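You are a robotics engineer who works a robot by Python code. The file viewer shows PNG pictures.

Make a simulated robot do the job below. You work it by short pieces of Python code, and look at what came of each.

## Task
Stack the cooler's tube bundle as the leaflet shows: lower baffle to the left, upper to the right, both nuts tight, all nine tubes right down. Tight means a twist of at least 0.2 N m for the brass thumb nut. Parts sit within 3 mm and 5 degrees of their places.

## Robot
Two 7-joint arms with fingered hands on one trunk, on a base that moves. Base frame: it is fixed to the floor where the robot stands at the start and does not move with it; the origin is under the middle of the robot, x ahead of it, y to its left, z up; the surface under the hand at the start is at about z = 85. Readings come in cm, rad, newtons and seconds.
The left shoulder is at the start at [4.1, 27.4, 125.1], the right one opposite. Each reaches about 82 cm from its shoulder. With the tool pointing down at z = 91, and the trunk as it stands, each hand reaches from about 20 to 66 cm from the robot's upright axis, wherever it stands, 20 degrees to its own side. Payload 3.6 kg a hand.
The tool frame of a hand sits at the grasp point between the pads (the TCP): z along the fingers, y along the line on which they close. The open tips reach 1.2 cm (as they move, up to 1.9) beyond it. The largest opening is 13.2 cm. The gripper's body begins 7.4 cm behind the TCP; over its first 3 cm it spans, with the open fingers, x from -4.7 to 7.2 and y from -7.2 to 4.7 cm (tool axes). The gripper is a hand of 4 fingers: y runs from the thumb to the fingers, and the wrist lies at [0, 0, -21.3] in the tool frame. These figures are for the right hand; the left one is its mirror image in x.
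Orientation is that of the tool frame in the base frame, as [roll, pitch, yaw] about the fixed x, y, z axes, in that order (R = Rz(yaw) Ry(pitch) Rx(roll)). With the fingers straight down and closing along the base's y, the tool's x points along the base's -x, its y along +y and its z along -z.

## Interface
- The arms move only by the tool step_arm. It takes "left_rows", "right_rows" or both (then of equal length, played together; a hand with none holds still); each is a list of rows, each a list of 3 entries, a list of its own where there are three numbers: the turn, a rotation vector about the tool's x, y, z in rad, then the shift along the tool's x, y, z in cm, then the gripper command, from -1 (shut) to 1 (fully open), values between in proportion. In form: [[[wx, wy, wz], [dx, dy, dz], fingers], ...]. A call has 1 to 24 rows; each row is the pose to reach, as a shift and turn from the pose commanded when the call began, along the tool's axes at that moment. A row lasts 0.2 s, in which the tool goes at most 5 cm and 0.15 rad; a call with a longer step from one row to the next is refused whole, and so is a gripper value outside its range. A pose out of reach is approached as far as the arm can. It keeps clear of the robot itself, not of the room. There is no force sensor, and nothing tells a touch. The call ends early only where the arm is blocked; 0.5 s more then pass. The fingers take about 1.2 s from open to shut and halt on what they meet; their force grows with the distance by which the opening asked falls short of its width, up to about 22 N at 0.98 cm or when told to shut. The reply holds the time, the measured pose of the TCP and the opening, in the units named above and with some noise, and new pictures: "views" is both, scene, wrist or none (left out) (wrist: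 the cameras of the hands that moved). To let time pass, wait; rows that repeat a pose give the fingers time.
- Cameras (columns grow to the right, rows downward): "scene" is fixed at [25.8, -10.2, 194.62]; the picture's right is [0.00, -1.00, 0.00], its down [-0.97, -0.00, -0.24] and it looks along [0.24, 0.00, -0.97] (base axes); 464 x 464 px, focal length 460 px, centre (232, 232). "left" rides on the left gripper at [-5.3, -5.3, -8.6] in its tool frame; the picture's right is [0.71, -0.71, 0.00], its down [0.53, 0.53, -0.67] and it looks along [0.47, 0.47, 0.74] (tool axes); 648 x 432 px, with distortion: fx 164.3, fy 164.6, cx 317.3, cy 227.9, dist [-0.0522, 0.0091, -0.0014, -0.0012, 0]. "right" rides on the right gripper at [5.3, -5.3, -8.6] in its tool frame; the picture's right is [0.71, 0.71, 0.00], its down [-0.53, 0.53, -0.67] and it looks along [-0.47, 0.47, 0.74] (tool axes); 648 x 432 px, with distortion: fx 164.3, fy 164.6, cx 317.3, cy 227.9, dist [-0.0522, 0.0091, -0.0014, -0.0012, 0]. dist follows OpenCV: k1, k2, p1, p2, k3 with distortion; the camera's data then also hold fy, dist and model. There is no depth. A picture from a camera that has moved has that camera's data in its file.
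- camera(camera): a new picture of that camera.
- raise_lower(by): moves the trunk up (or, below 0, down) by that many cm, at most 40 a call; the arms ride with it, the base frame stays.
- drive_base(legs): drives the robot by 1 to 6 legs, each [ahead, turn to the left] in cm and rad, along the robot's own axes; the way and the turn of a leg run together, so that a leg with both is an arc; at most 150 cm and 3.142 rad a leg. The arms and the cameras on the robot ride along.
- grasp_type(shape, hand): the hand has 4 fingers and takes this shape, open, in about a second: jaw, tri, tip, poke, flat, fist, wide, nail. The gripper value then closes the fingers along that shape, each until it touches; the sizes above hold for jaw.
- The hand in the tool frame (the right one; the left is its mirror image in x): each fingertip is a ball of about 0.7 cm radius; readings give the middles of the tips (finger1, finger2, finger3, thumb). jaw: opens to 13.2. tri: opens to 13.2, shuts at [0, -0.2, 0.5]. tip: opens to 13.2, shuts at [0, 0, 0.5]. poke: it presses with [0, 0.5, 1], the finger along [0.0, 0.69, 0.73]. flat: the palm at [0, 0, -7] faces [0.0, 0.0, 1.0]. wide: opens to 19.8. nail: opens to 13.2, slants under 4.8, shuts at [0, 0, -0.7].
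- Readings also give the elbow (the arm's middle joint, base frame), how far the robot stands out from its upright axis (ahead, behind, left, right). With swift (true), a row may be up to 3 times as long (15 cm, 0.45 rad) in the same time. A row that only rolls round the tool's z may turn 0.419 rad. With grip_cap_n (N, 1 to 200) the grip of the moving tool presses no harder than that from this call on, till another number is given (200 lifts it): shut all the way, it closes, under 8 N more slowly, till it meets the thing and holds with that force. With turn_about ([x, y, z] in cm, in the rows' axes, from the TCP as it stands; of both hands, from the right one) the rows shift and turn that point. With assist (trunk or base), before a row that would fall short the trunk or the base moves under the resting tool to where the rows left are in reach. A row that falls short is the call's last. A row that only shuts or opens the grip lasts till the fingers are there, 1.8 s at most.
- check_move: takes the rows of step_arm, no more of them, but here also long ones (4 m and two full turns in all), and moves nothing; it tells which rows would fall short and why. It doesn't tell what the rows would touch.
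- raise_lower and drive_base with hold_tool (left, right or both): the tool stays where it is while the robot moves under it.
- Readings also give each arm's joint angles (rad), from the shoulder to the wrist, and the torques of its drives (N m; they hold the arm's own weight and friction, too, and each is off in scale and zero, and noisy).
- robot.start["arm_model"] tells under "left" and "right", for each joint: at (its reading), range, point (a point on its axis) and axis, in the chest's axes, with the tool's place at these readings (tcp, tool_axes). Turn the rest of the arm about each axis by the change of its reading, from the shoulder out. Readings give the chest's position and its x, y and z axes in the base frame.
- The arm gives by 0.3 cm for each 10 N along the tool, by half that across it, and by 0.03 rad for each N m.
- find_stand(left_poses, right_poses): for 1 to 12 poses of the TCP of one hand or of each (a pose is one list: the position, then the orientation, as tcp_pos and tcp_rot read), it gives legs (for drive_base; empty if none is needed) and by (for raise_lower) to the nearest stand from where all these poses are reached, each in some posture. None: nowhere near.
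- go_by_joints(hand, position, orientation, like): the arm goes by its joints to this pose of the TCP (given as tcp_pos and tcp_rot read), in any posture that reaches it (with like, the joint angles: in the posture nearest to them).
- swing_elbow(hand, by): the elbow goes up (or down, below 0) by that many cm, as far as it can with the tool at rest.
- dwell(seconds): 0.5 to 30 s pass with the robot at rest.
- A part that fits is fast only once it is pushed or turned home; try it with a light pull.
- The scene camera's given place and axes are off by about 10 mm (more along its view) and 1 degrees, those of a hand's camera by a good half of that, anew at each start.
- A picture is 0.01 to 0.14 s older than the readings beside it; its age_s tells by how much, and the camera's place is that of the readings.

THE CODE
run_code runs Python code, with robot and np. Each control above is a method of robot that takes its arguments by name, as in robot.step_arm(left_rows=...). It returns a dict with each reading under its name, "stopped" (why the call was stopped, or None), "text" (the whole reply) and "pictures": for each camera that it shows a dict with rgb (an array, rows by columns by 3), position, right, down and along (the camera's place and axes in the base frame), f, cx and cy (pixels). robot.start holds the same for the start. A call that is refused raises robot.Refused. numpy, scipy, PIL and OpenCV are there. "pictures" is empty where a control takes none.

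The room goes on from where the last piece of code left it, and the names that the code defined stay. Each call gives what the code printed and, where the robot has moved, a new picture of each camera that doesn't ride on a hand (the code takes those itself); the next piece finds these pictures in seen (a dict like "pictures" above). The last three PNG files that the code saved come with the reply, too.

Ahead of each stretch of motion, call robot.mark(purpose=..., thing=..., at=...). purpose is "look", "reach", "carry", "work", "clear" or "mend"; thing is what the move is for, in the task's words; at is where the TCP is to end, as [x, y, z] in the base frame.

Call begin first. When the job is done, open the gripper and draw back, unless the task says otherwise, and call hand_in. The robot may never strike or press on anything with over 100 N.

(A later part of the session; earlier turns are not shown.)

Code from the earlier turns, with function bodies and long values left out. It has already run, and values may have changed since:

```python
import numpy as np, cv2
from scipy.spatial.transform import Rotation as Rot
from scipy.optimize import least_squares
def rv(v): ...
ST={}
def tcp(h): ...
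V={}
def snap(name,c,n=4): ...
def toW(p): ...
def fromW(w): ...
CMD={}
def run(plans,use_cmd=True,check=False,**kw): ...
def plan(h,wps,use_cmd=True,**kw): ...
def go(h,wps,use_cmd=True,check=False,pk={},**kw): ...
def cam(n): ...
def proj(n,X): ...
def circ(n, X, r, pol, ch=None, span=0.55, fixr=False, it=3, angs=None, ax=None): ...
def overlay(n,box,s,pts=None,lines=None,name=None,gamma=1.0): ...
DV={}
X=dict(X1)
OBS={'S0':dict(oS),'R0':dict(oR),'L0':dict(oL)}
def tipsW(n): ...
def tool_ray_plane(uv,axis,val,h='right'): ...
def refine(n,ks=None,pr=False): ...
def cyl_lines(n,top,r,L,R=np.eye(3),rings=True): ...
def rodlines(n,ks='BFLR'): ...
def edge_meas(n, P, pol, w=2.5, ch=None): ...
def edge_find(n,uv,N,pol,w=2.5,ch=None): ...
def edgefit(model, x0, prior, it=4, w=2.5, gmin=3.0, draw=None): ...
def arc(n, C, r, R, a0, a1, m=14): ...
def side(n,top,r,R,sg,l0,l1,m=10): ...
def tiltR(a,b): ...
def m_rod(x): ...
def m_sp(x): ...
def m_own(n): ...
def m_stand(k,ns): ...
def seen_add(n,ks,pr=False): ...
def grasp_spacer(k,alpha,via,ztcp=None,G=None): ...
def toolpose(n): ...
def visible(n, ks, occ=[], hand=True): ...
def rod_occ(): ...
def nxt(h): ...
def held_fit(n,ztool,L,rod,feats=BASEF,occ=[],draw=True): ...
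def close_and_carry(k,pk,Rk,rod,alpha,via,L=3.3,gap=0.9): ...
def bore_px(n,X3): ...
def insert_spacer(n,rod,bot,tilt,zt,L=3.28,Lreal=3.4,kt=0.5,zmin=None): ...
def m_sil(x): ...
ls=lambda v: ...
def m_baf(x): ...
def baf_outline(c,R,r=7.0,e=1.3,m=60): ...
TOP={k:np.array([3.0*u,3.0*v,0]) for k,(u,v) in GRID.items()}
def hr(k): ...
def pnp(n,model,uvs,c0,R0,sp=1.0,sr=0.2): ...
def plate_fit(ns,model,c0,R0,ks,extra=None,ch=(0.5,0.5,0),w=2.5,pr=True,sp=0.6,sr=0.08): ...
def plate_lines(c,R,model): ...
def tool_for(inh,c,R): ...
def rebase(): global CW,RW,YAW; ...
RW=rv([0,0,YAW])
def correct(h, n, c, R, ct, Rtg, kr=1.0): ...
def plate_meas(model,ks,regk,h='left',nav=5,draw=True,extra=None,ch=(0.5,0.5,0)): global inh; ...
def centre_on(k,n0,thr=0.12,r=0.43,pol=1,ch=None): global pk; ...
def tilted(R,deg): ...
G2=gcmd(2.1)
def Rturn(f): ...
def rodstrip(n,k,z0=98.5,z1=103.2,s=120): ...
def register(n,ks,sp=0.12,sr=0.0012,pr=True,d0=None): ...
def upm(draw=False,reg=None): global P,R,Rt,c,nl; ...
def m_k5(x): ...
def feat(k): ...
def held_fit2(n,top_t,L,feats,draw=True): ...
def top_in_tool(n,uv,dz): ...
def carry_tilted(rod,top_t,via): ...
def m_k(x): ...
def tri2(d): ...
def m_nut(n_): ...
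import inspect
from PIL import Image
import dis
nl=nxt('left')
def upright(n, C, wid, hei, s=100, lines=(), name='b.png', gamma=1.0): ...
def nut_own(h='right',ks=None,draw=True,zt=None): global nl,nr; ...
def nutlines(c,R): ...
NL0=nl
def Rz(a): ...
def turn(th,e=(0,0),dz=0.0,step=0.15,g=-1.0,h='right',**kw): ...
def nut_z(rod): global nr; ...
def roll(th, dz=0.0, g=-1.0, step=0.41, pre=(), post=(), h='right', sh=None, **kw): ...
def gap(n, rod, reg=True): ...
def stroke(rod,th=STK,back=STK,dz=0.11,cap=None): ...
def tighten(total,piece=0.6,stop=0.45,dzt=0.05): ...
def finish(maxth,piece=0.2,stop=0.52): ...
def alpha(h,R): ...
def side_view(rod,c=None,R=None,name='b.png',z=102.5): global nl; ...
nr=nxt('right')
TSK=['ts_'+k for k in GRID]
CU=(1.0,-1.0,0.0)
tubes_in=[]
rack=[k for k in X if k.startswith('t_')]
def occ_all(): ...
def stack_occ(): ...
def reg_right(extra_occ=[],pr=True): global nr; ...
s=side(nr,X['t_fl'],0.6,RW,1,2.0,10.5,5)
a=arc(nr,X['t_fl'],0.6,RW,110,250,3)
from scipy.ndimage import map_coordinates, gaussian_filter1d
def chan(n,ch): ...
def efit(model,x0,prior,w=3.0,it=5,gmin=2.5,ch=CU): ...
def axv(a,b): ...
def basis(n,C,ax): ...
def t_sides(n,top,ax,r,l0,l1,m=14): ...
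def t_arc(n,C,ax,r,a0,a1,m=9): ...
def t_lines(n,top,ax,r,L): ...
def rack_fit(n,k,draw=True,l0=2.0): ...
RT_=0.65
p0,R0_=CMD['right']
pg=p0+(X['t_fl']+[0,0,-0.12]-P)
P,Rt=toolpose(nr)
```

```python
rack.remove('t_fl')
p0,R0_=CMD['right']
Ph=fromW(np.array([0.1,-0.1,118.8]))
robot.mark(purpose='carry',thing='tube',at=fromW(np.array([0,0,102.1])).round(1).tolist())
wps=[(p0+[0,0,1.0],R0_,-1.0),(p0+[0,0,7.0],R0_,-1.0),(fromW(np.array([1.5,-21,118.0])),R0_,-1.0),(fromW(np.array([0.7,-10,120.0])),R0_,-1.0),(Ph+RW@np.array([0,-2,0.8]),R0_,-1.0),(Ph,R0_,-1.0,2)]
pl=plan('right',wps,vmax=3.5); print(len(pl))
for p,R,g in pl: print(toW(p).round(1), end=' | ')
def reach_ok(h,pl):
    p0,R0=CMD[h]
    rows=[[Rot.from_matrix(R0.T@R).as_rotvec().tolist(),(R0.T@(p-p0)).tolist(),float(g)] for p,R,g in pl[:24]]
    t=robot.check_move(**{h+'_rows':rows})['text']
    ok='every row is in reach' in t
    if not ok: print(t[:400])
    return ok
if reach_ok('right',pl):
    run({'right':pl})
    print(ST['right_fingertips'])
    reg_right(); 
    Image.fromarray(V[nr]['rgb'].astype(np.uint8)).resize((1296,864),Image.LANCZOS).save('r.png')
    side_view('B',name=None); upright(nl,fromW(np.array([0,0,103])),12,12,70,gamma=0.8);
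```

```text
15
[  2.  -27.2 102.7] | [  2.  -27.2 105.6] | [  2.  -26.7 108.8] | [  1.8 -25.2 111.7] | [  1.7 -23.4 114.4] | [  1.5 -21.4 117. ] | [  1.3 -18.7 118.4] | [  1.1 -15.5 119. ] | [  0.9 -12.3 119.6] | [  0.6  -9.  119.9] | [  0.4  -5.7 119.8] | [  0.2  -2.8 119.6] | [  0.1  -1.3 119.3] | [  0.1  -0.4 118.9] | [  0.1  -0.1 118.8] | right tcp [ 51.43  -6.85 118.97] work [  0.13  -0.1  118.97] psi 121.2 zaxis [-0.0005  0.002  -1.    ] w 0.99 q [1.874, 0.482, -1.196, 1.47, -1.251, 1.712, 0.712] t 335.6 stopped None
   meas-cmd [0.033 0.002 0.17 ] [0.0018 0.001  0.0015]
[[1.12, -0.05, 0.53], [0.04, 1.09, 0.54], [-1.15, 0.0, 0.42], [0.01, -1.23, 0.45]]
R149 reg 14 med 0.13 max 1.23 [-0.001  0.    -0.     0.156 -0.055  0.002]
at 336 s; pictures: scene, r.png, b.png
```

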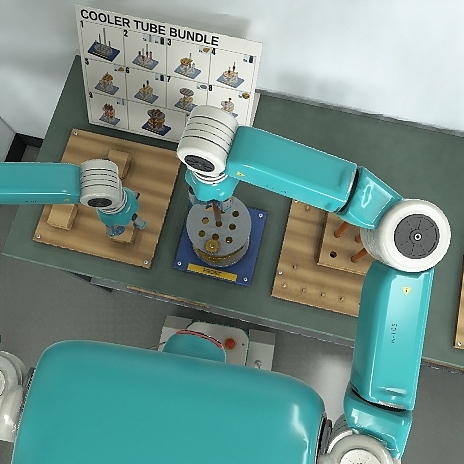

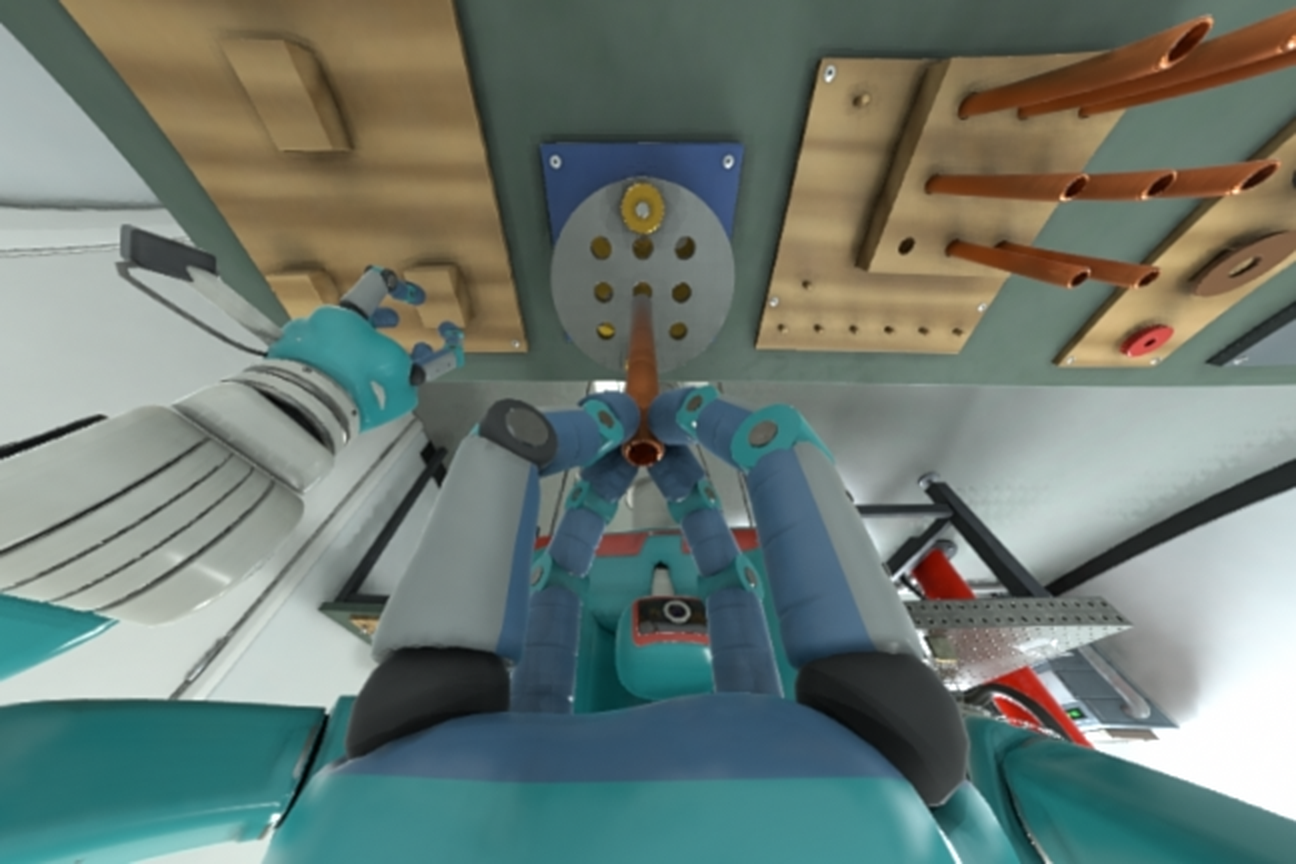

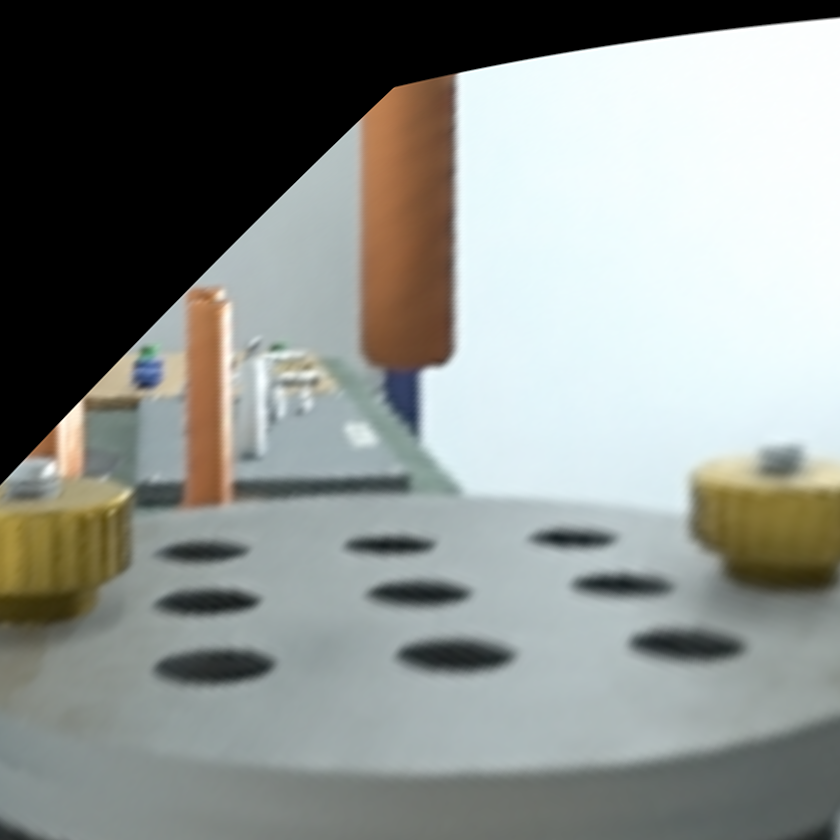

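```python
TL=[15.35,0.2]   # length and its uncertainty
def left_snap():
    global nl
    nl=nxt('left'); snap(nl,'left',4); DV[nl]=DV[NL0].copy()
    for k in ('position','right','down','along'): V[nl][k]=V[NL0][k]
    o=[(X['ts_'+k],X['ts_'+k]+[0,0,1.7],0.65) for k in tubes_in]+LOCC
    ks=visible(nl,[k for k in TSK if k[3:] not in tubes_in],o,hand=False) if False else [k for k in TSK if k[3:] not in tubes_in and not hidden_l(k,o)]
    register(nl,ks+['bs_bl','ls_fr']+LX,pr=False,d0=DV[nl],sp=0.12)
    return nl
LOCC=[]; LX=[]
def hidden_l(k,o):
    t=cam(NL0)[1]; d=X[k]-t; L=np.linalg.norm(d); d/=L
    for a,b,r in o:
        Q=np.linspace(a,b,25)-t; s=Q@d; dist=np.linalg.norm(Q-s[:,None]*d,axis=1)
        if np.any((s<L-0.3)&(dist<r+0.75)): return True
    return False
def bore(n,top):
    c,r_,rms,con=circ(n,top,r=0.46,pol=1,ch=(.5,.5,0)); return proj(n,c)[0],r_,rms
def tube_fit(tip0,ax0,ztop_tool,useleft=True,draw=True,lmax=3.5):
    P,Rt=toolpose(nr); a0=RW.T@ax0
    uvb,rb,rmsb=bore(nr,P+Rt@np.array([0,0.05,-ztop_tool]))
    def geo(x):
        tip=fromW(x[:3]); ax=axv(x[3],x[4]); return tip,ax,tip+ax*x[6]
    def m(x):
        tip,ax,top=geo(x)
        out=t_sides(nr,top,ax,x[5],3.5,x[6]-1.5,16)
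        if useleft: out+=t_sides(nl,top,ax,x[7],x[6]-lmax,x[6]-0.5,12)+[t_arc(nl,tip,ax,x[7]-0.12,-45,45,7)]
        return out
    def extra(x):
        tip,ax,top=geo(x)
        return np.r_[(proj(nr,top)[0]-uvb)/0.15,((top-P)@(-Rt[:,2])-ztop_tool)/0.1]
    x,sd,info=efit(m,np.r_[toW(tip0),a0[:2],RT_,TL[0],RT_],[.4,.4,.4,.03,.03,.02,TL[1],.02],extra=extra,w=4.0,it=6)
    tip,ax,top=geo(x)
    print('tip',x[:3].round(3),'tilt',x[3:5].round(4),'top',toW(top).round(3),'r',x[[5,7]].round(3),'L %.3f'%x[6],'sd',sd[:5].round(3),info,'bore %.2f %.3f'%(rb,rmsb))
    print('   tool',toW(P).round(3),'top in tool',(Rt.T@(top-P)).round(3),'axis in tool',(Rt.T@ax).round(4))
    if draw:
        overlay(nr,(270,100,375,245),6,lines=t_lines(nr,top,ax,x[5],x[6]),name='a.png')
        upright(nl,np.r_[tip[:2],tip[2]+0.5],7,8,100,lines=t_lines(nl,top,ax,x[7],x[6]),gamma=0.8)
    return tip,ax,top
def efit(model,x0,prior,w=3.0,it=5,gmin=2.5,ch=CU,extra=None):
    x0=np.array(x0,float); prior=np.array(prior,float); x=x0.copy()
    for k in range(it):
        M=[]; ww=w if k<2 else max(1.8,w*0.5)
        for n,P,Q in model(x):
            uv=proj(n,P); T=np.gradient(uv,axis=0); N=np.c_[T[:,1],-T[:,0]]; N/=np.linalg.norm(N,axis=1)[:,None]
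            N*=np.sign(np.sum(N*(uv-proj(n,np.atleast_2d(Q))),axis=1))[:,None]
            wn=ww*(2.2 if V[n]['kind']=='left' else 1)
            s=np.arange(-wn-1.5,wn+1.51,0.25); G=uv[:,None]+s[None,:,None]*N[:,None]
            I=map_coordinates(chan(n,ch),[G[...,1],G[...,0]],order=1,mode='nearest')
            D=-gaussian_filter1d(I,2.5,axis=1,order=1,mode='nearest')/0.25
            Dm=np.where(np.abs(s)[None]<=wn,D,-1e9); j=Dm.argmax(1); ii=np.arange(len(P))
            g0,g1,g2=D[ii,j-1],D[ii,j],D[ii,j+1]; off=np.clip(0.5*(g0-g2)/np.minimum(g0-2*g1+g2,-1e-6),-1,1)
            e=uv+N*(s[j]+off*0.25)[:,None]
            inside=(e[:,0]>4)&(e[:,0]<643)&(e[:,1]>4)&(e[:,1]<427)
            M.append((e,N,np.where((g1>gmin)&inside&(np.abs(s[j])<wn-0.1),np.clip(g1/10,0,1),0)))
        def f(x):
            return np.concatenate([(x-x0)/prior]+[np.sum((proj(n,P)-e)*N,axis=1)*wt/0.35 for (n,P,Q),(e,N,wt) in zip(model(x),M)]+([extra(x)] if extra else []))
        r=least_squares(f,x,loss='soft_l1',f_scale=1.0,x_scale=prior); x=r.x
    sd=np.sqrt(np.diag(np.linalg.pinv(r.jac.T@r.jac)))
    info=[(int((wt>0).sum()),round(float(np.sqrt(np.sum((np.sum((proj(n,P)-e)*N,axis=1)*wt)**2)/max(1e-6,np.sum(wt**2)))),2)) for (n,P,Q),(e,N,wt) in zip(model(x),M)]
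    return x,sd,info
left_snap(); print(list(OBS[nl]),DV[nl].round(3))
P,Rt=toolpose(nr)
tip,ax,top=tube_fit(np.r_[P[:2],103.8],axv(0,0),0.226)
```

```text
['ts_bl', 'ts_bm', 'ts_br', 'ts_ml', 'ts_mm', 'ts_fl', 'ts_fm', 'ts_fr', 'bs_bl', 'ls_fr'] [-0.001 -0.     0.     0.133 -0.03   0.052]
tip [  0.23    0.185 103.824] tilt [-0.007  -0.0063] top [  0.121   0.087 119.494] r [0.646 0.657] L 15.671 sd [0.012 0.024 0.011 0.005 0.002] [(16, 0.76), (16, 0.44), (12, 0.07), (11, 0.11), (7, 0.34)] bore 0.49 0.016
   tool [  0.101   0.098 119.014] top in tool [ 0.021 -0.007 -0.48 ] axis in tool [-0.002   0.0082 -1.    ]
at 336 s; pictures: a.png, b.png
```

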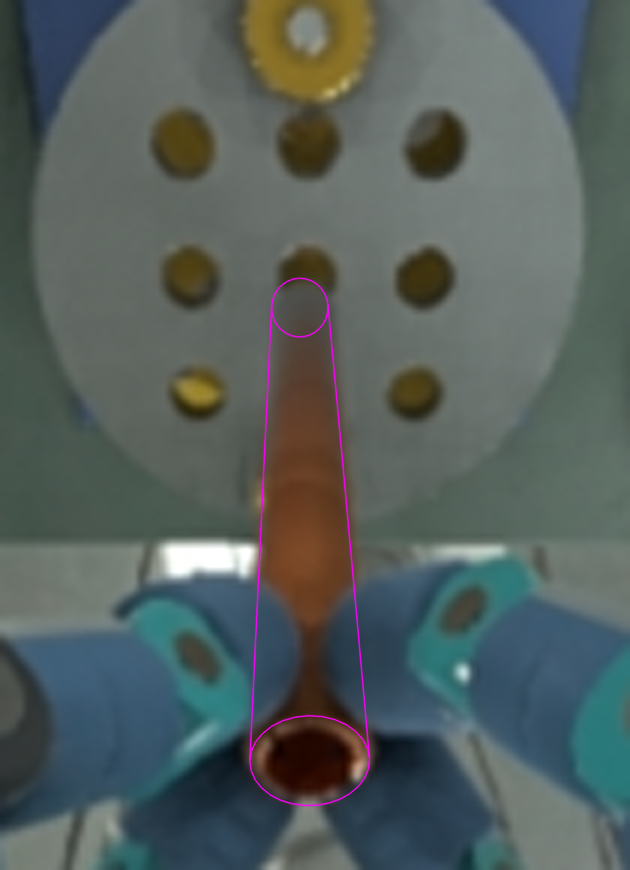

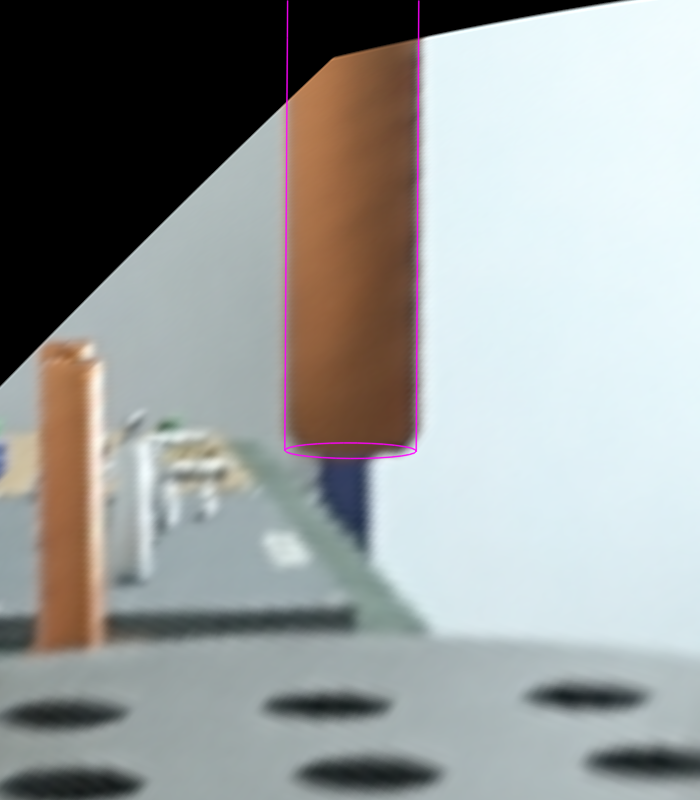

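```python
img=np.asarray(V[nr]['rgb'],np.float32)[130:205,300:345]
def st(a): 
    lo,hi=np.percentile(a,[2,98]); return np.clip((a-lo)/(hi-lo),0,1)*255
tiles=[np.clip((img-40)*2.2,0,255),np.repeat(st(img[...,0]-img[...,1])[...,None],3,2),np.repeat(st(img[...,0]-img[...,2])[...,None],3,2),np.repeat(st(img[...,2])[...,None],3,2)]
Image.fromarray(np.hstack(tiles).astype(np.uint8)).resize((45*4*8,75*8),Image.BICUBIC).save('a.png')
# rack tubes' top height: bore ray against the known upright line
for k in rack:
    uv=proj(nr,X[k])[0]
    if not(10<uv[0]<635 and 10<uv[1]<420): continue
    A=X[k].copy(); t=cam(nr)[1]
    for it in range(3):
        c,r_,rms,con=circ(nr,A,r=0.48,pol=1,ch=(.5,.5,0)); d=c-t; kk=((A-t)[:2]@d[:2])/(d[:2]@d[:2]); Q=t+kk*d; A[2]=Q[2]
    print(k,A[2].round(3),(RW.T@(Q-A)).round(3),round(r_,3),round(rms,3))
upright(nl,X['t_fm'],8,6,120,lines=t_lines(nl,X['t_fm'],axv(0,0),0.65,12)+t_lines(nl,X['t_fr'],axv(0,0),0.65,12));
```

```text
t_bl 102.027 [-0.017 -0.003  0.   ] 0.479 0.029
t_fm 102.032 [-0.04   0.006  0.   ] 0.46 0.018
t_fr 102.057 [-0.058  0.008  0.   ] 0.477 0.033
t_ml 102.047 [-0.029  0.     0.   ] 0.468 0.028
t_mm 102.04 [-0.038  0.     0.   ] 0.47 0.025
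t_mr 102.025 [-0.035  0.     0.   ] 0.481 0.032
at 336 s; pictures: a.png, b.png
```

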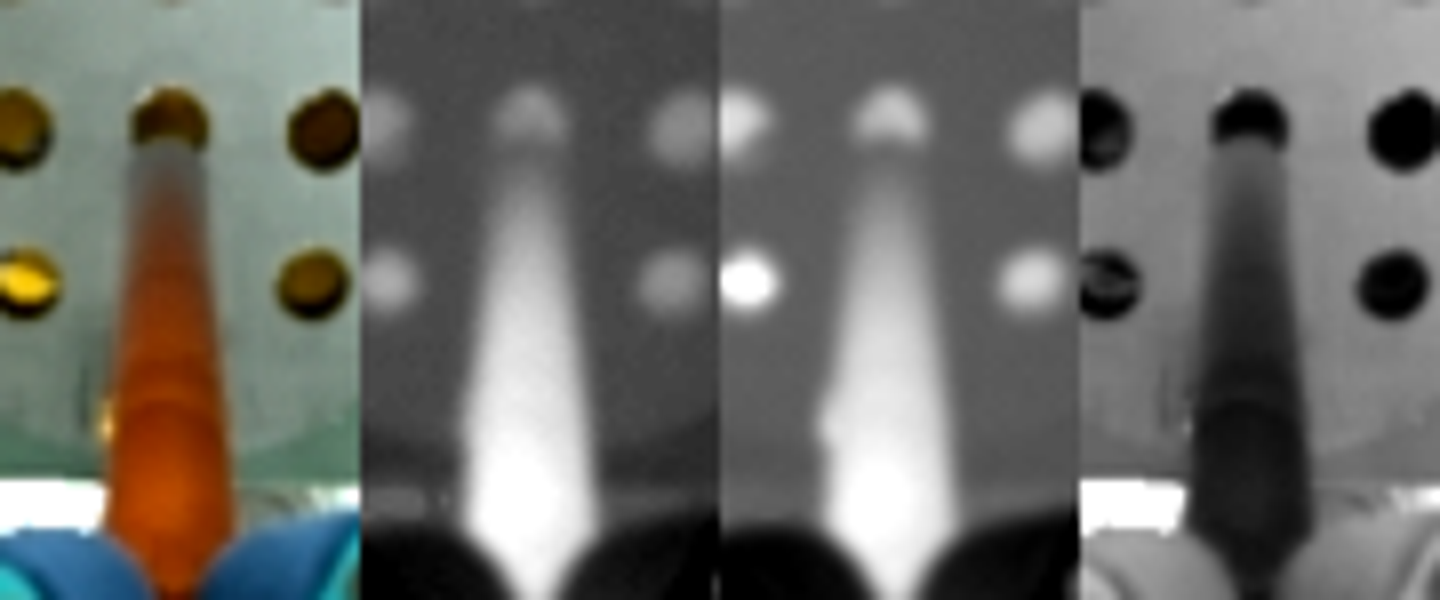

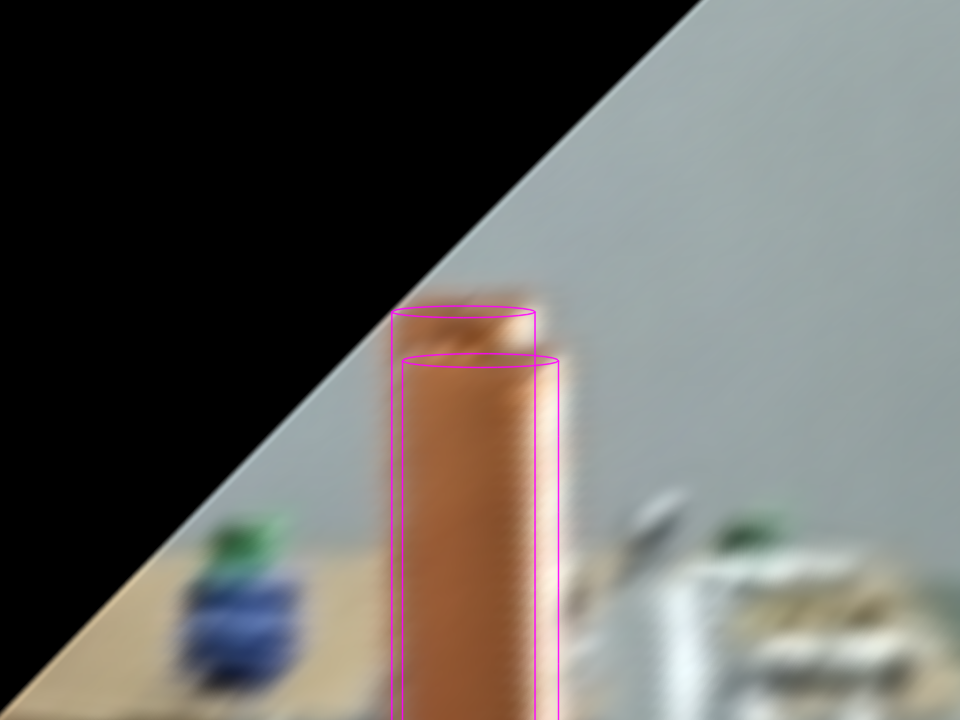

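```python
for k in rack:
    w=toW(X[k]); X[k]=fromW(np.array([w[0]-0.03,w[1],102.04]))
GB=(0,-0.5,-0.5)
def efit(model,x0,prior,w=3.0,it=5,gmin=2.0,ch=CU,extra=None):
    x0=np.array(x0,float); prior=np.array(prior,float); x=x0.copy()
    for k in range(it):
        M=[]; ww=w if k<2 else max(1.5,w*0.4)
        for q in model(x):
            n,P,Q=q[:3]; c_=q[3] if len(q)>3 else ch
            uv=proj(n,P); T=np.gradient(uv,axis=0); N=np.c_[T[:,1],-T[:,0]]; N/=np.linalg.norm(N,axis=1)[:,None]
            N*=np.sign(np.sum(N*(uv-proj(n,np.atleast_2d(Q))),axis=1))[:,None]
            wn=ww*(2.2 if V[n]['kind']=='left' else 1)
            s=np.arange(-wn-1.5,wn+1.51,0.25); G=uv[:,None]+s[None,:,None]*N[:,None]
            I=map_coordinates(chan(n,c_),[G[...,1],G[...,0]],order=1,mode='nearest')
            D=-gaussian_filter1d(I,2.5,axis=1,order=1,mode='nearest')/0.25
            Dm=np.where(np.abs(s)[None]<=wn,D,-1e9); j=Dm.argmax(1); ii=np.arange(len(P))
            g0,g1,g2=D[ii,j-1],D[ii,j],D[ii,j+1]; off=np.clip(0.5*(g0-g2)/np.minimum(g0-2*g1+g2,-1e-6),-1,1)
            e=uv+N*(s[j]+off*0.25)[:,None]
            inside=(e[:,0]>4)&(e[:,0]<643)&(e[:,1]>4)&(e[:,1]<427)
            M.append((e,N,np.where((g1>gmin)&inside&(np.abs(s[j])<wn-0.2),np.clip(g1/8,0,1),0)))
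        def res(x): return [np.sum((proj(q[0],q[1])-e)*N,axis=1)*wt for q,(e,N,wt) in zip(model(x),M)]
        def f(x): return np.concatenate([(x-x0)/prior]+[r_/0.3 for r_ in res(x)]+([extra(x)] if extra else []))
        r=least_squares(f,x,loss='soft_l1',f_scale=1.0,x_scale=prior); x=r.x
    sd=np.sqrt(np.diag(np.linalg.pinv(r.jac.T@r.jac)))
    info=[(int((m[2]>0).sum()),round(float(np.sqrt(np.sum(r_**2)/max(1e-6,np.sum(m[2]**2)))),2)) for r_,m in zip(res(x),M)]
    return x,sd,info
TL=[15.63,0.05]
def tube_fit(tip0,ax0,ztop_tool,useleft=True,draw=True,lmax=3.5):
    P,Rt=toolpose(nr); a0=RW.T@ax0
    uvb,rb,rmsb=bore(nr,P+Rt@np.array([0,0.03,-ztop_tool]))
    def geo(x):
        tip=fromW(x[:3]); ax=axv(x[3],x[4]); return tip,ax,tip+ax*x[6]
    def m(x):
        tip,ax,top=geo(x)
        out=[q+(GB,) for q in t_sides(nr,top,ax,x[5],4.5,x[6]-0.7,22)]
        if useleft: out+=t_sides(nl,top,ax,x[7],x[6]-lmax,x[6]-0.5,12)+[t_arc(nl,tip,ax,x[7]-0.12,-45,45,7)]
        return out
    def extra(x):
        tip,ax,top=geo(x)
        return np.r_[(proj(nr,top)[0]-uvb)/0.15,((top-P)@(-Rt[:,2])-ztop_tool)/0.1]
    x,sd,info=efit(m,np.r_[toW(tip0),a0[:2],RT_,TL[0],RT_],[.4,.4,.4,.03,.03,.02,TL[1],.02],extra=extra,w=3.5,it=6)
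    tip,ax,top=geo(x)
    print('tip',x[:3].round(3),'tilt',x[3:5].round(4),'top',toW(top).round(3),'r',x[[5,7]].round(3),'L %.3f'%x[6],'sd',sd[:5].round(3),info,'bore %.2f %.3f'%(rb,rmsb))
    print('   tool',toW(P).round(3),'top in tool',(Rt.T@(top-P)).round(3),'axis in tool',(Rt.T@ax).round(4))
    if draw:
        overlay(nr,(270,100,375,245),6,lines=t_lines(nr,top,ax,x[5],x[6]),name='a.png',gamma=0.8)
        upright(nl,np.r_[tip[:2],tip[2]+0.5],7,8,100,lines=t_lines(nl,top,ax,x[7],x[6]),gamma=0.8)
    return tip,ax,top
tip,ax,top=tube_fit(tip,ax,0.39)
```

```text
tip [  0.225   0.139 103.819] tilt [-0.0074 -0.0032] top [  0.109   0.089 119.479] r [0.638 0.658] L 15.660 sd [0.008 0.011 0.01  0.003 0.001] [(22, 0.36), (22, 0.16), (12, 0.07), (11, 0.11), (7, 0.34)] bore 0.48 0.015
   tool [  0.101   0.098 119.014] top in tool [ 0.011  0.    -0.466] axis in tool [-0.0045  0.0064 -1.    ]
at 336 s; pictures: a.png, b.png
```

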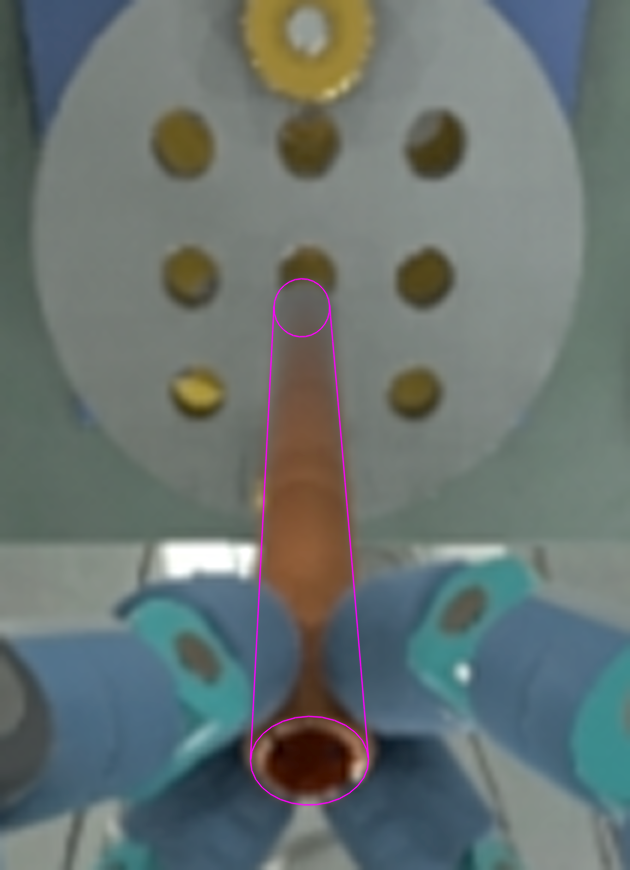

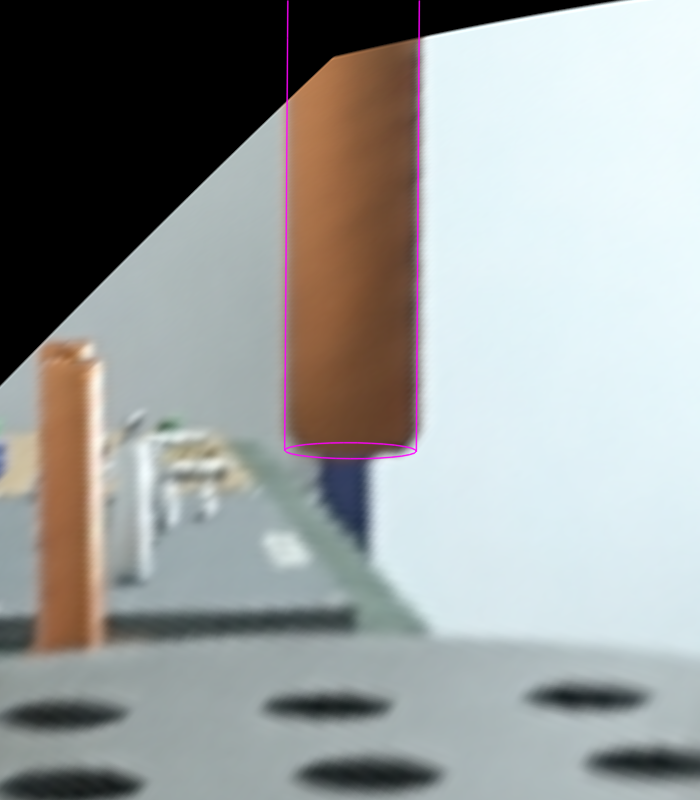

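```python
def tube_cmd(tip,ax,tt,kr=1.0):
    pc,Rc_=CMD['right']; P,Rt=toolpose(nr); w=np.cross(ax,[0,0,1.]); Rr=rv(kr*w)
    return pc+(tt-tip)+(Rr-np.eye(3))@(P-tip),Rr@Rc_
def hole(k): 
    H=fromW(np.r_[TOP[k][:2]+[0.015,0.0],100.58]); return H
def tube_meas(tipz=None,draw=True,lmax=3.5,useleft=True):
    global inT
    P0,Rt0=tcp('right'); tipg=P0+Rt0@inT[0]; axg=Rt0@inT[1]
    reg_right([(tipg,tipg+axg*15.6,0.7)],pr=False); LOCC[:]=[(tipg,tipg+axg*15.6,0.7)]; left_snap(); LOCC[:]=[]
    P,Rt=toolpose(nr)
    tip,ax,top=tube_fit(P+Rt@inT[0],Rt@inT[1],inT[2],draw=draw,lmax=lmax,useleft=useleft)
    inT=(Rt.T@(tip-P),Rt.T@ax,(top-P)@(-Rt[:,2])); return tip,ax,top
P,Rt=toolpose(nr); inT=(Rt.T@(tip-P),Rt.T@ax,0.46)
p0,R0_=CMD['right']; p,Rr=tube_cmd(tip,ax,hole('mm')+[0,0,0.6])
go('right',[(p,Rr,-1.0,3)])
tip,ax,top=tube_meas()
```

```text
right tcp [ 51.21  -6.78 116.25] work [ -0.1   -0.08 116.25] psi 121.0 zaxis [-0.0118  0.0011 -0.9999] w 1.02 q [1.829, 0.48, -1.22, 1.513, -1.278, 1.672, 0.731] t 337.1 stopped None
   meas-cmd [-0.1    0.107  0.089] [ 0.0014  0.0043 -0.0015]
tip [ -0.168  -0.057 101.101] tilt [0.0096 0.0006] top [ -0.019  -0.048 116.735] r [0.642 0.648] L 15.634 sd [0.008 0.012 0.01  0.003 0.001] [(21, 0.33), (22, 0.15), (12, 0.1), (12, 0.11), (7, 0.07)] bore 0.48 0.016
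   tool [ -0.05   -0.036 116.251] top in tool [ 0.027 -0.01  -0.484] axis in tool [-0.0014  0.0009 -1.    ]
at 337 s; pictures: scene, a.png, b.png
```

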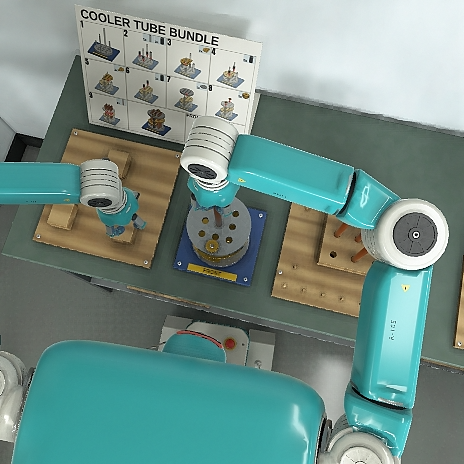

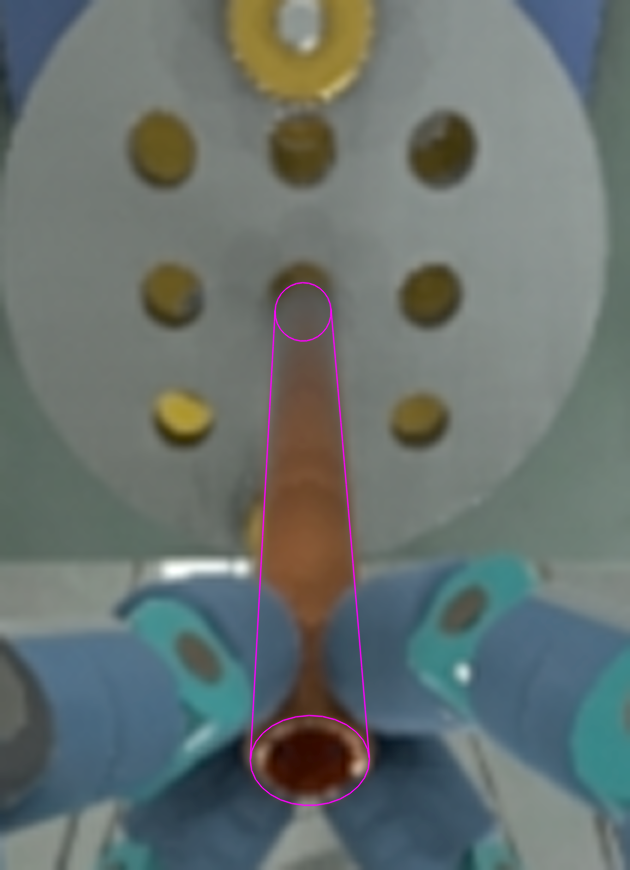

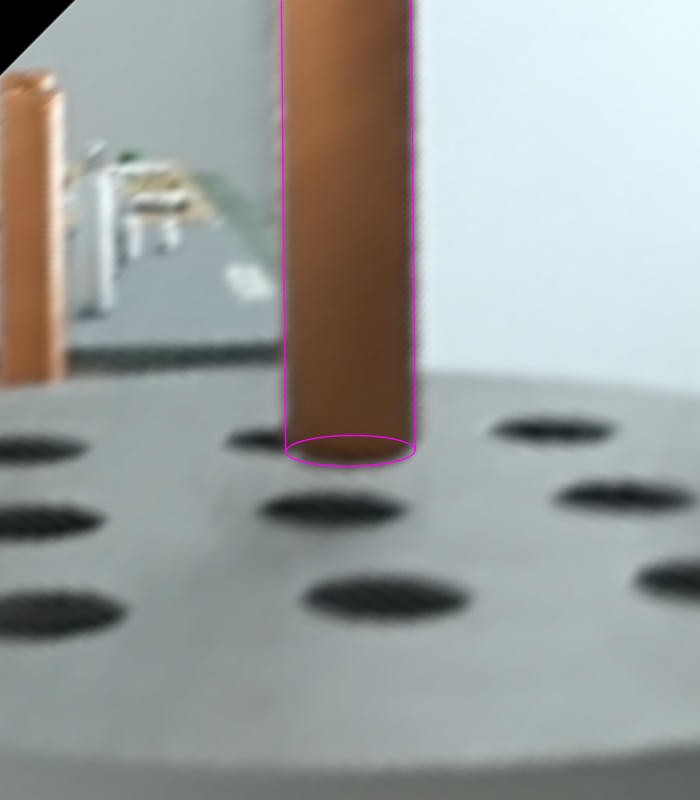

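```python
p0,R0_=CMD['right']; p,Rr=tube_cmd(tip,ax,hole('mm')+[-0.02,0,-2.0],kr=0.6)
pm=np.r_[p[:2],p0[2]-0.1]
run({'right':[(pm,Rr,-1.0),(pm+[0,0,-0.3],Rr,-1.0),(pm+[0,0,-0.8],Rr,-1.0),(pm+[0,0,-1.5],Rr,-1.0),(p,Rr,-1.0)]})
def tube_in(k,draw=True):
    # the tube is in the top sheet: fit only the part above it
    reg_right([(X['ts_'+k],X['ts_'+k]+[0,0,15],0.7)],pr=False); LOCC[:]=[(X['ts_'+k],X['ts_'+k]+[0,0,15],0.7)]; left_snap(); LOCC[:]=[]
    P,Rt=toolpose(nr); uvb,rb,rmsb=bore(nr,P+Rt@np.array([0,0.02,-inT[2]]))
    H=hole(k); zt=P[2]+inT[2]; h=zt-100.58
    def geo(x):
        top=fromW(x[:3]); b=fromW(np.r_[x[3:5],100.58]); ax=top-b; return top,ax/np.linalg.norm(ax)
    def m(x):
        top,ax=geo(x); out=[]
        if h>6: out+=[q+(GB,) for q in t_sides(nr,top,ax,x[5],4.5,h-0.3,14)]
        out+=t_sides(nl,top,ax,x[6],max(h-4.5,1.8),h-0.4,12) if h>2.6 else []
        return out
    def extra(x):
        top,ax=geo(x); tt=Rt.T@(top-P); t0=inT[0]+inT[1]*TL[0]
        return np.r_[(proj(nr,top)[0]-uvb)/0.15,(tt-t0)[:2]/0.04]
    x,sd,info=efit(m,np.r_[toW(P)[:2],zt,toW(H)[:2],RT_,RT_],[.3,.3,.5,.06,.06,.02,.02],extra=extra,w=3,it=4)
    top,ax=geo(x); tt=Rt.T@(top-P); tipw=toW(top-ax*TL[0])
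    print('top',x[:3].round(3),'at sheet',x[3:5].round(3),'tilt',(RW.T@ax)[:2].round(4),'tip',tipw.round(3),'slip %.3f'%(-tt[2]-inT[2]),'tool',toW(P).round(2),'cmd z %.2f'%CMD['right'][0][2],info,'bore %.2f %.3f'%(rb,rmsb))
    if draw: upright(nl,np.r_[H[:2],98.5],12,15,60,lines=t_lines(nl,top,ax,0.65,TL[0]),gamma=0.7)
    return top,ax,-tt[2]-inT[2]
top,ax,slip=tube_in('mm'); print(ST['right_joint torques'])
```

```text
right tcp [ 51.28  -6.78 113.7 ] work [ -0.03  -0.07 113.7 ] psi 121.0 zaxis [-0.0016  0.0037 -1.    ] w 1.05 q [1.791, 0.475, -1.248, 1.55, -1.319, 1.627, 0.749] t 338.6 stopped None
   meas-cmd [-0.109  0.077  0.06 ] [ 0.0061  0.0007 -0.0005]
top [  0.077   0.024 114.168] at sheet [0.031 0.061] tilt [ 0.0034 -0.0027] tip [ 0.024  0.066 98.538] slip 0.048 tool [  0.02   0.03 113.64] cmd z 113.64 [(12, 0.11), (14, 0.36), (12, 0.09), (12, 0.19)] bore 0.48 0.013
[13.07, 4.88, 5.85, -1.07, 0.03, -0.05, 0.01]
at 339 s; pictures: scene, b.png
```

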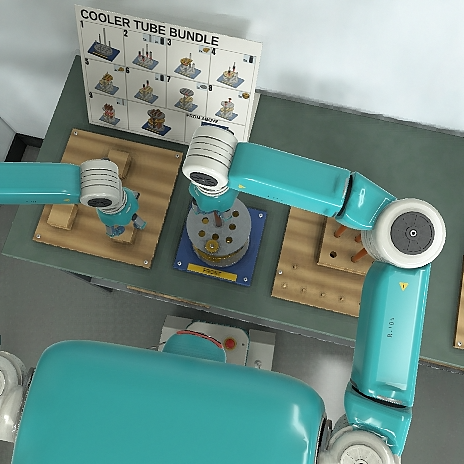

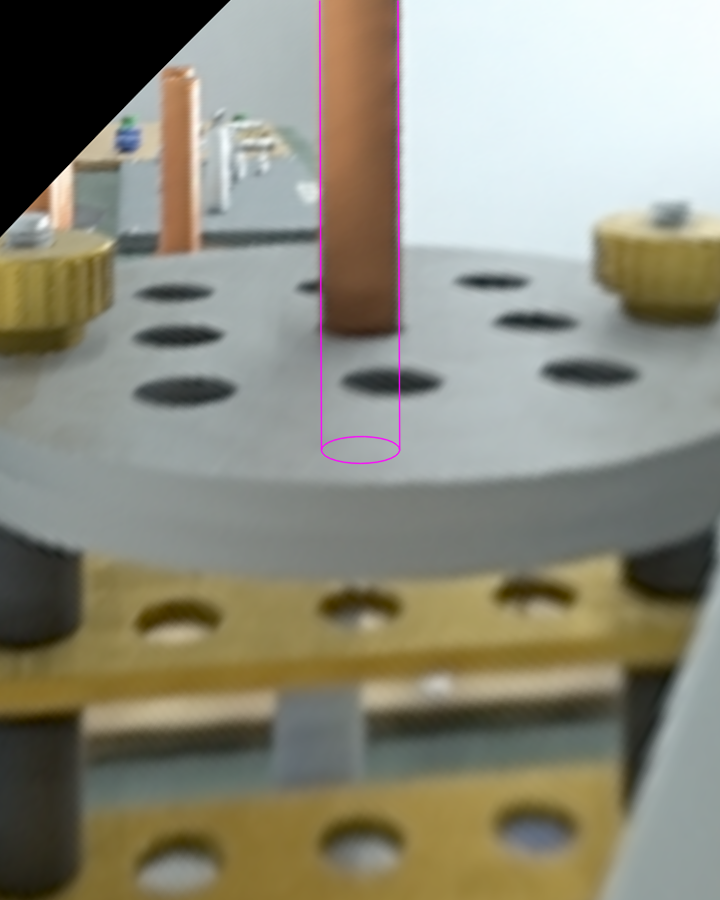

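```python
def feed(k,top,ztip,rows=4,kxy=0.7):
    p0,R0_=CMD['right']; H=hole(k); d=(H+RW@np.array([0.01,0.015,0])-top)*kxy; d[2]=ztip+TL[0]-top[2]
    run({'right':[(p0+d*[1,1,0]*min(1,2*i/rows)+[0,0,d[2]*i/rows],R0_,-1.0) for i in range(1,rows+1)]})
    return tube_in(k)
for zt in (94.8,90.9):
    top,ax,slip=feed('mm',top,zt); print(ST['right_joint torques'])
    if slip>0.2 or top[2]-TL[0]>zt+0.35: break
```

```text
right tcp [ 51.21  -6.83 109.97] work [ -0.08  -0.13 109.97] psi 121.1 zaxis [-0.0034  0.0026 -1.    ] w 1.02 q [1.735, 0.464, -1.288, 1.588, -1.374, 1.573, 0.768] t 339.9 stopped None
   meas-cmd [-0.128  0.017  0.067] [0.0046 0.0023 0.0005]
top [ -0.049  -0.016 110.515] at sheet [-0.01   0.111] tilt [-0.004  -0.0128] tip [ 0.013  0.183 94.886] slip 0.005 tool [ -0.07   0.   110.03] cmd z 109.90 [(14, 0.13), (14, 0.4), (12, 0.09), (12, 0.12)] bore 0.48 0.012
[13.18, 4.79, 5.63, -1.12, -0.01, -0.1, 0.03]
right tcp [ 51.18  -6.81 106.  ] work [ -0.12  -0.12 106.  ] psi 121.0 zaxis [-0.0016  0.0037 -1.    ] w 1.01 q [1.676, 0.449, -1.335, 1.607, -1.436, 1.513, 0.78] t 341.3 stopped None
   meas-cmd [-0.214  0.008  0.082] [ 0.0061  0.0007 -0.0005]
top [  0.001  -0.078 106.531] at sheet [0.009 0.005] tilt [-0.0013 -0.0139] tip [ 0.021  0.139 90.902] slip 0.021 tool [ -0.04  -0.04 106.03] cmd z 105.92 [(12, 0.09), (12, 0.07)] bore 0.48 0.015
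[13.11, 4.04, 5.82, -1.13, -0.1, -0.08, 0.04]
at 341 s; pictures: scene, b.png
```

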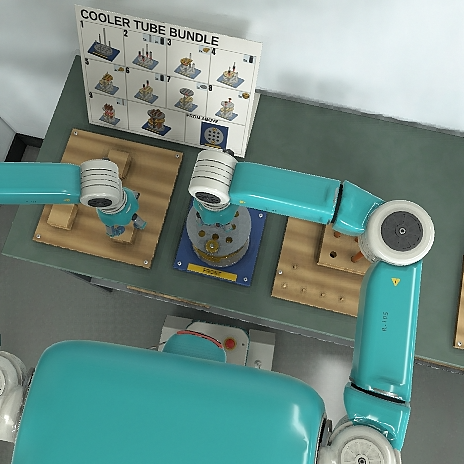

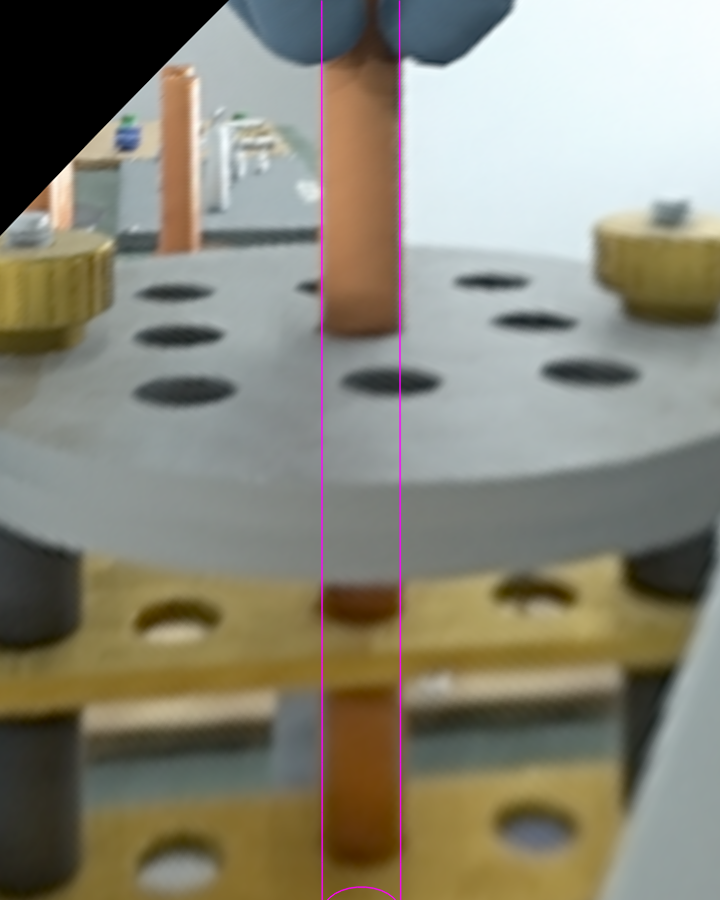

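```python
top,ax,slip=feed('mm',top,87.2); print(ST['right_joint torques'])
if slip<0.2 and top[2]-TL[0]<87.5:
    top,ax,slip=feed('mm',top,86.7,rows=2); print(ST['right_joint torques'])
upright(nl,np.r_[hole('mm')[:2],102],10,6,100,lines=t_lines(nl,top,ax,0.65,2),gamma=0.7);
```

```text
right tcp [ 51.28  -6.66 102.26] work [ -0.06   0.05 102.26] psi 121.0 zaxis [-0.0034  0.0026 -1.    ] w 1.12 q [1.623, 0.421, -1.381, 1.602, -1.494, 1.464, 0.785] t 342.6 stopped None
   meas-cmd [-0.17   0.112  0.043] [ 0.0046  0.0023 -0.0005]
top [ -0.009   0.038 102.844] at sheet [ 0.015 -0.   ] tilt [-0.0105  0.0169] tip [ 0.155 -0.226 87.217] slip 0.031 tool [ -0.04   0.11 102.33] cmd z 102.22 [] bore 0.48 0.016
[13.32, 3.49, 6.13, -0.19, 0.02, -0.69, 0.02]
right tcp [ 51.26  -6.73 101.82] work [ -0.06  -0.02 101.82] psi 121.1 zaxis [-0.0034  0.0026 -1.    ] w 1.06 q [1.616, 0.419, -1.388, 1.599, -1.503, 1.457, 0.782] t 343.5 stopped None
   meas-cmd [-0.196  0.056  0.117] [0.0046 0.0023 0.0005]
top [  0.081   0.072 102.314] at sheet [ 0.015 -0.   ] tilt [0.0382 0.0412] tip [-0.515 -0.572 86.709] slip 0.016 tool [  0.05   0.11 101.81] cmd z 101.70 [] bore 0.48 0.052
[13.54, 3.78, 5.98, -0.43, 0.0, -0.21, 0.04]
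at 344 s; pictures: scene, b.png
```

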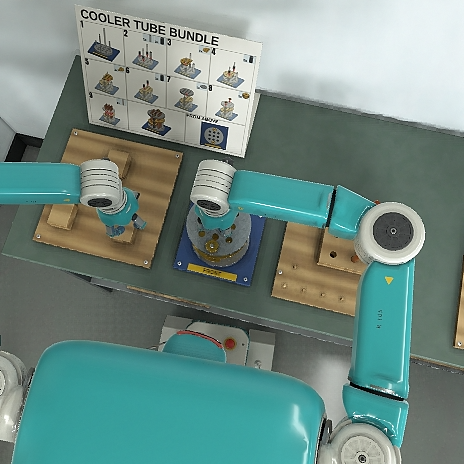

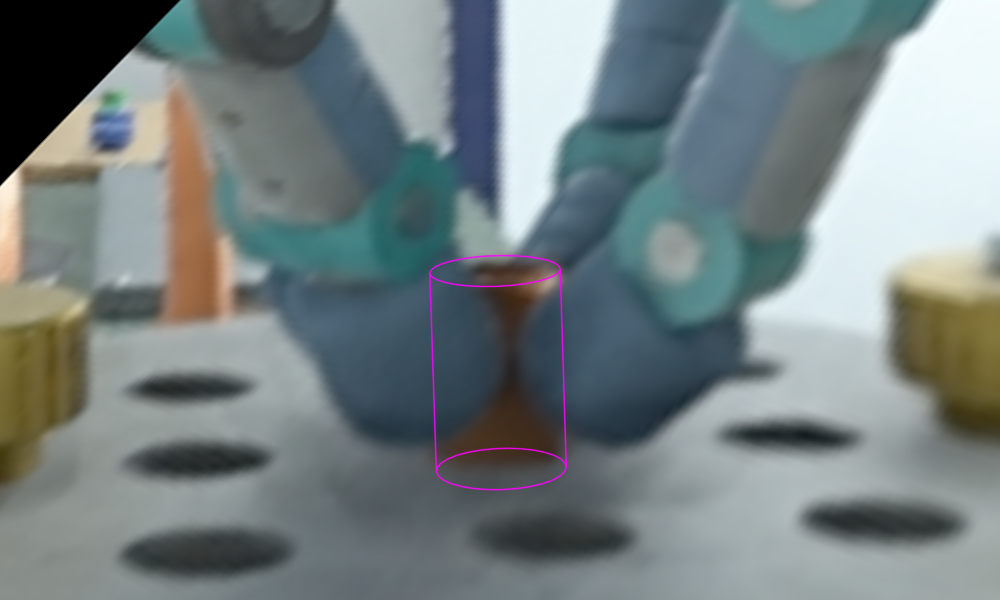

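```python
p0,R0_=CMD['right']
run({'right':[(p0+[0,0,-0.17],R0_,-1.0)]})
top,ax,slip=tube_in('mm',draw=False); print(ST['right_joint torques'])
p0,R0_=CMD['right']
robot.mark(purpose='clear',thing='tube',at=(p0+[0,0,3]).round(1).tolist())
run({'right':[(p0,R0_,G2)]})
def tube_top(k,n=None):
    n=n or nr; A=X['ts_'+k]+[0,0,1.7]; t=cam(n)[1]
    for it in range(3):
        c,r_,rms,con=circ(n,A,r=0.48,pol=1,ch=(.5,.5,0)); d=c-t; kk=((A-t)[:2]@d[:2])/(d[:2]@d[:2]); Q=t+kk*d; A[2]=Q[2]
    return A[2].round(3),(RW.T@(Q-A)).round(3)[:2],round(r_,3),round(rms,3)
tubes_in.append('mm')
reg_right(); print(tube_top('mm')); left_snap()
upright(nl,np.r_[hole('mm')[:2],102],10,6,100,lines=t_lines(nl,hole('mm')+[0,0,1.73],axv(0,0),0.65,1.73),gamma=0.7);
```

```text
right tcp [ 51.41  -6.76 101.69] work [  0.09  -0.02 101.69] psi 121.0 zaxis [-0.0016  0.0037 -1.    ] w 1.09 q [1.614, 0.419, -1.388, 1.6, -1.504, 1.456, 0.782] t 344.4 stopped None
   meas-cmd [-0.043  0.063  0.157] [ 0.0061  0.0007 -0.0005]
top [  0.075   0.041 102.274] at sheet [ 0.015 -0.   ] tilt [0.0356 0.0244] tip [-0.481 -0.34  86.658] slip 0.029 tool [  0.05   0.09 101.76] cmd z 101.53 [] bore 0.47 0.025
[13.31, 4.32, 5.54, -0.45, 0.01, -0.07, 0.03]
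right tcp [ 51.52  -6.71 101.75] work [  0.19   0.06 101.75] psi 121.0 zaxis [-0.0034  0.0026 -1.    ] w 2.04 q [1.614, 0.417, -1.389, 1.599, -1.506, 1.454, 0.782] t 345.5 stopped None
   meas-cmd [0.051 0.138 0.217] [ 0.0046  0.0023 -0.0005]
R166 reg 3 med 0.08 max 0.08 [ 0.    -0.    -0.001  0.061 -0.032 -0.071]
(np.float64(102.314), array([-0.001,  0.03 ]), 0.477, 0.036)
at 346 s; pictures: scene, b.png
```

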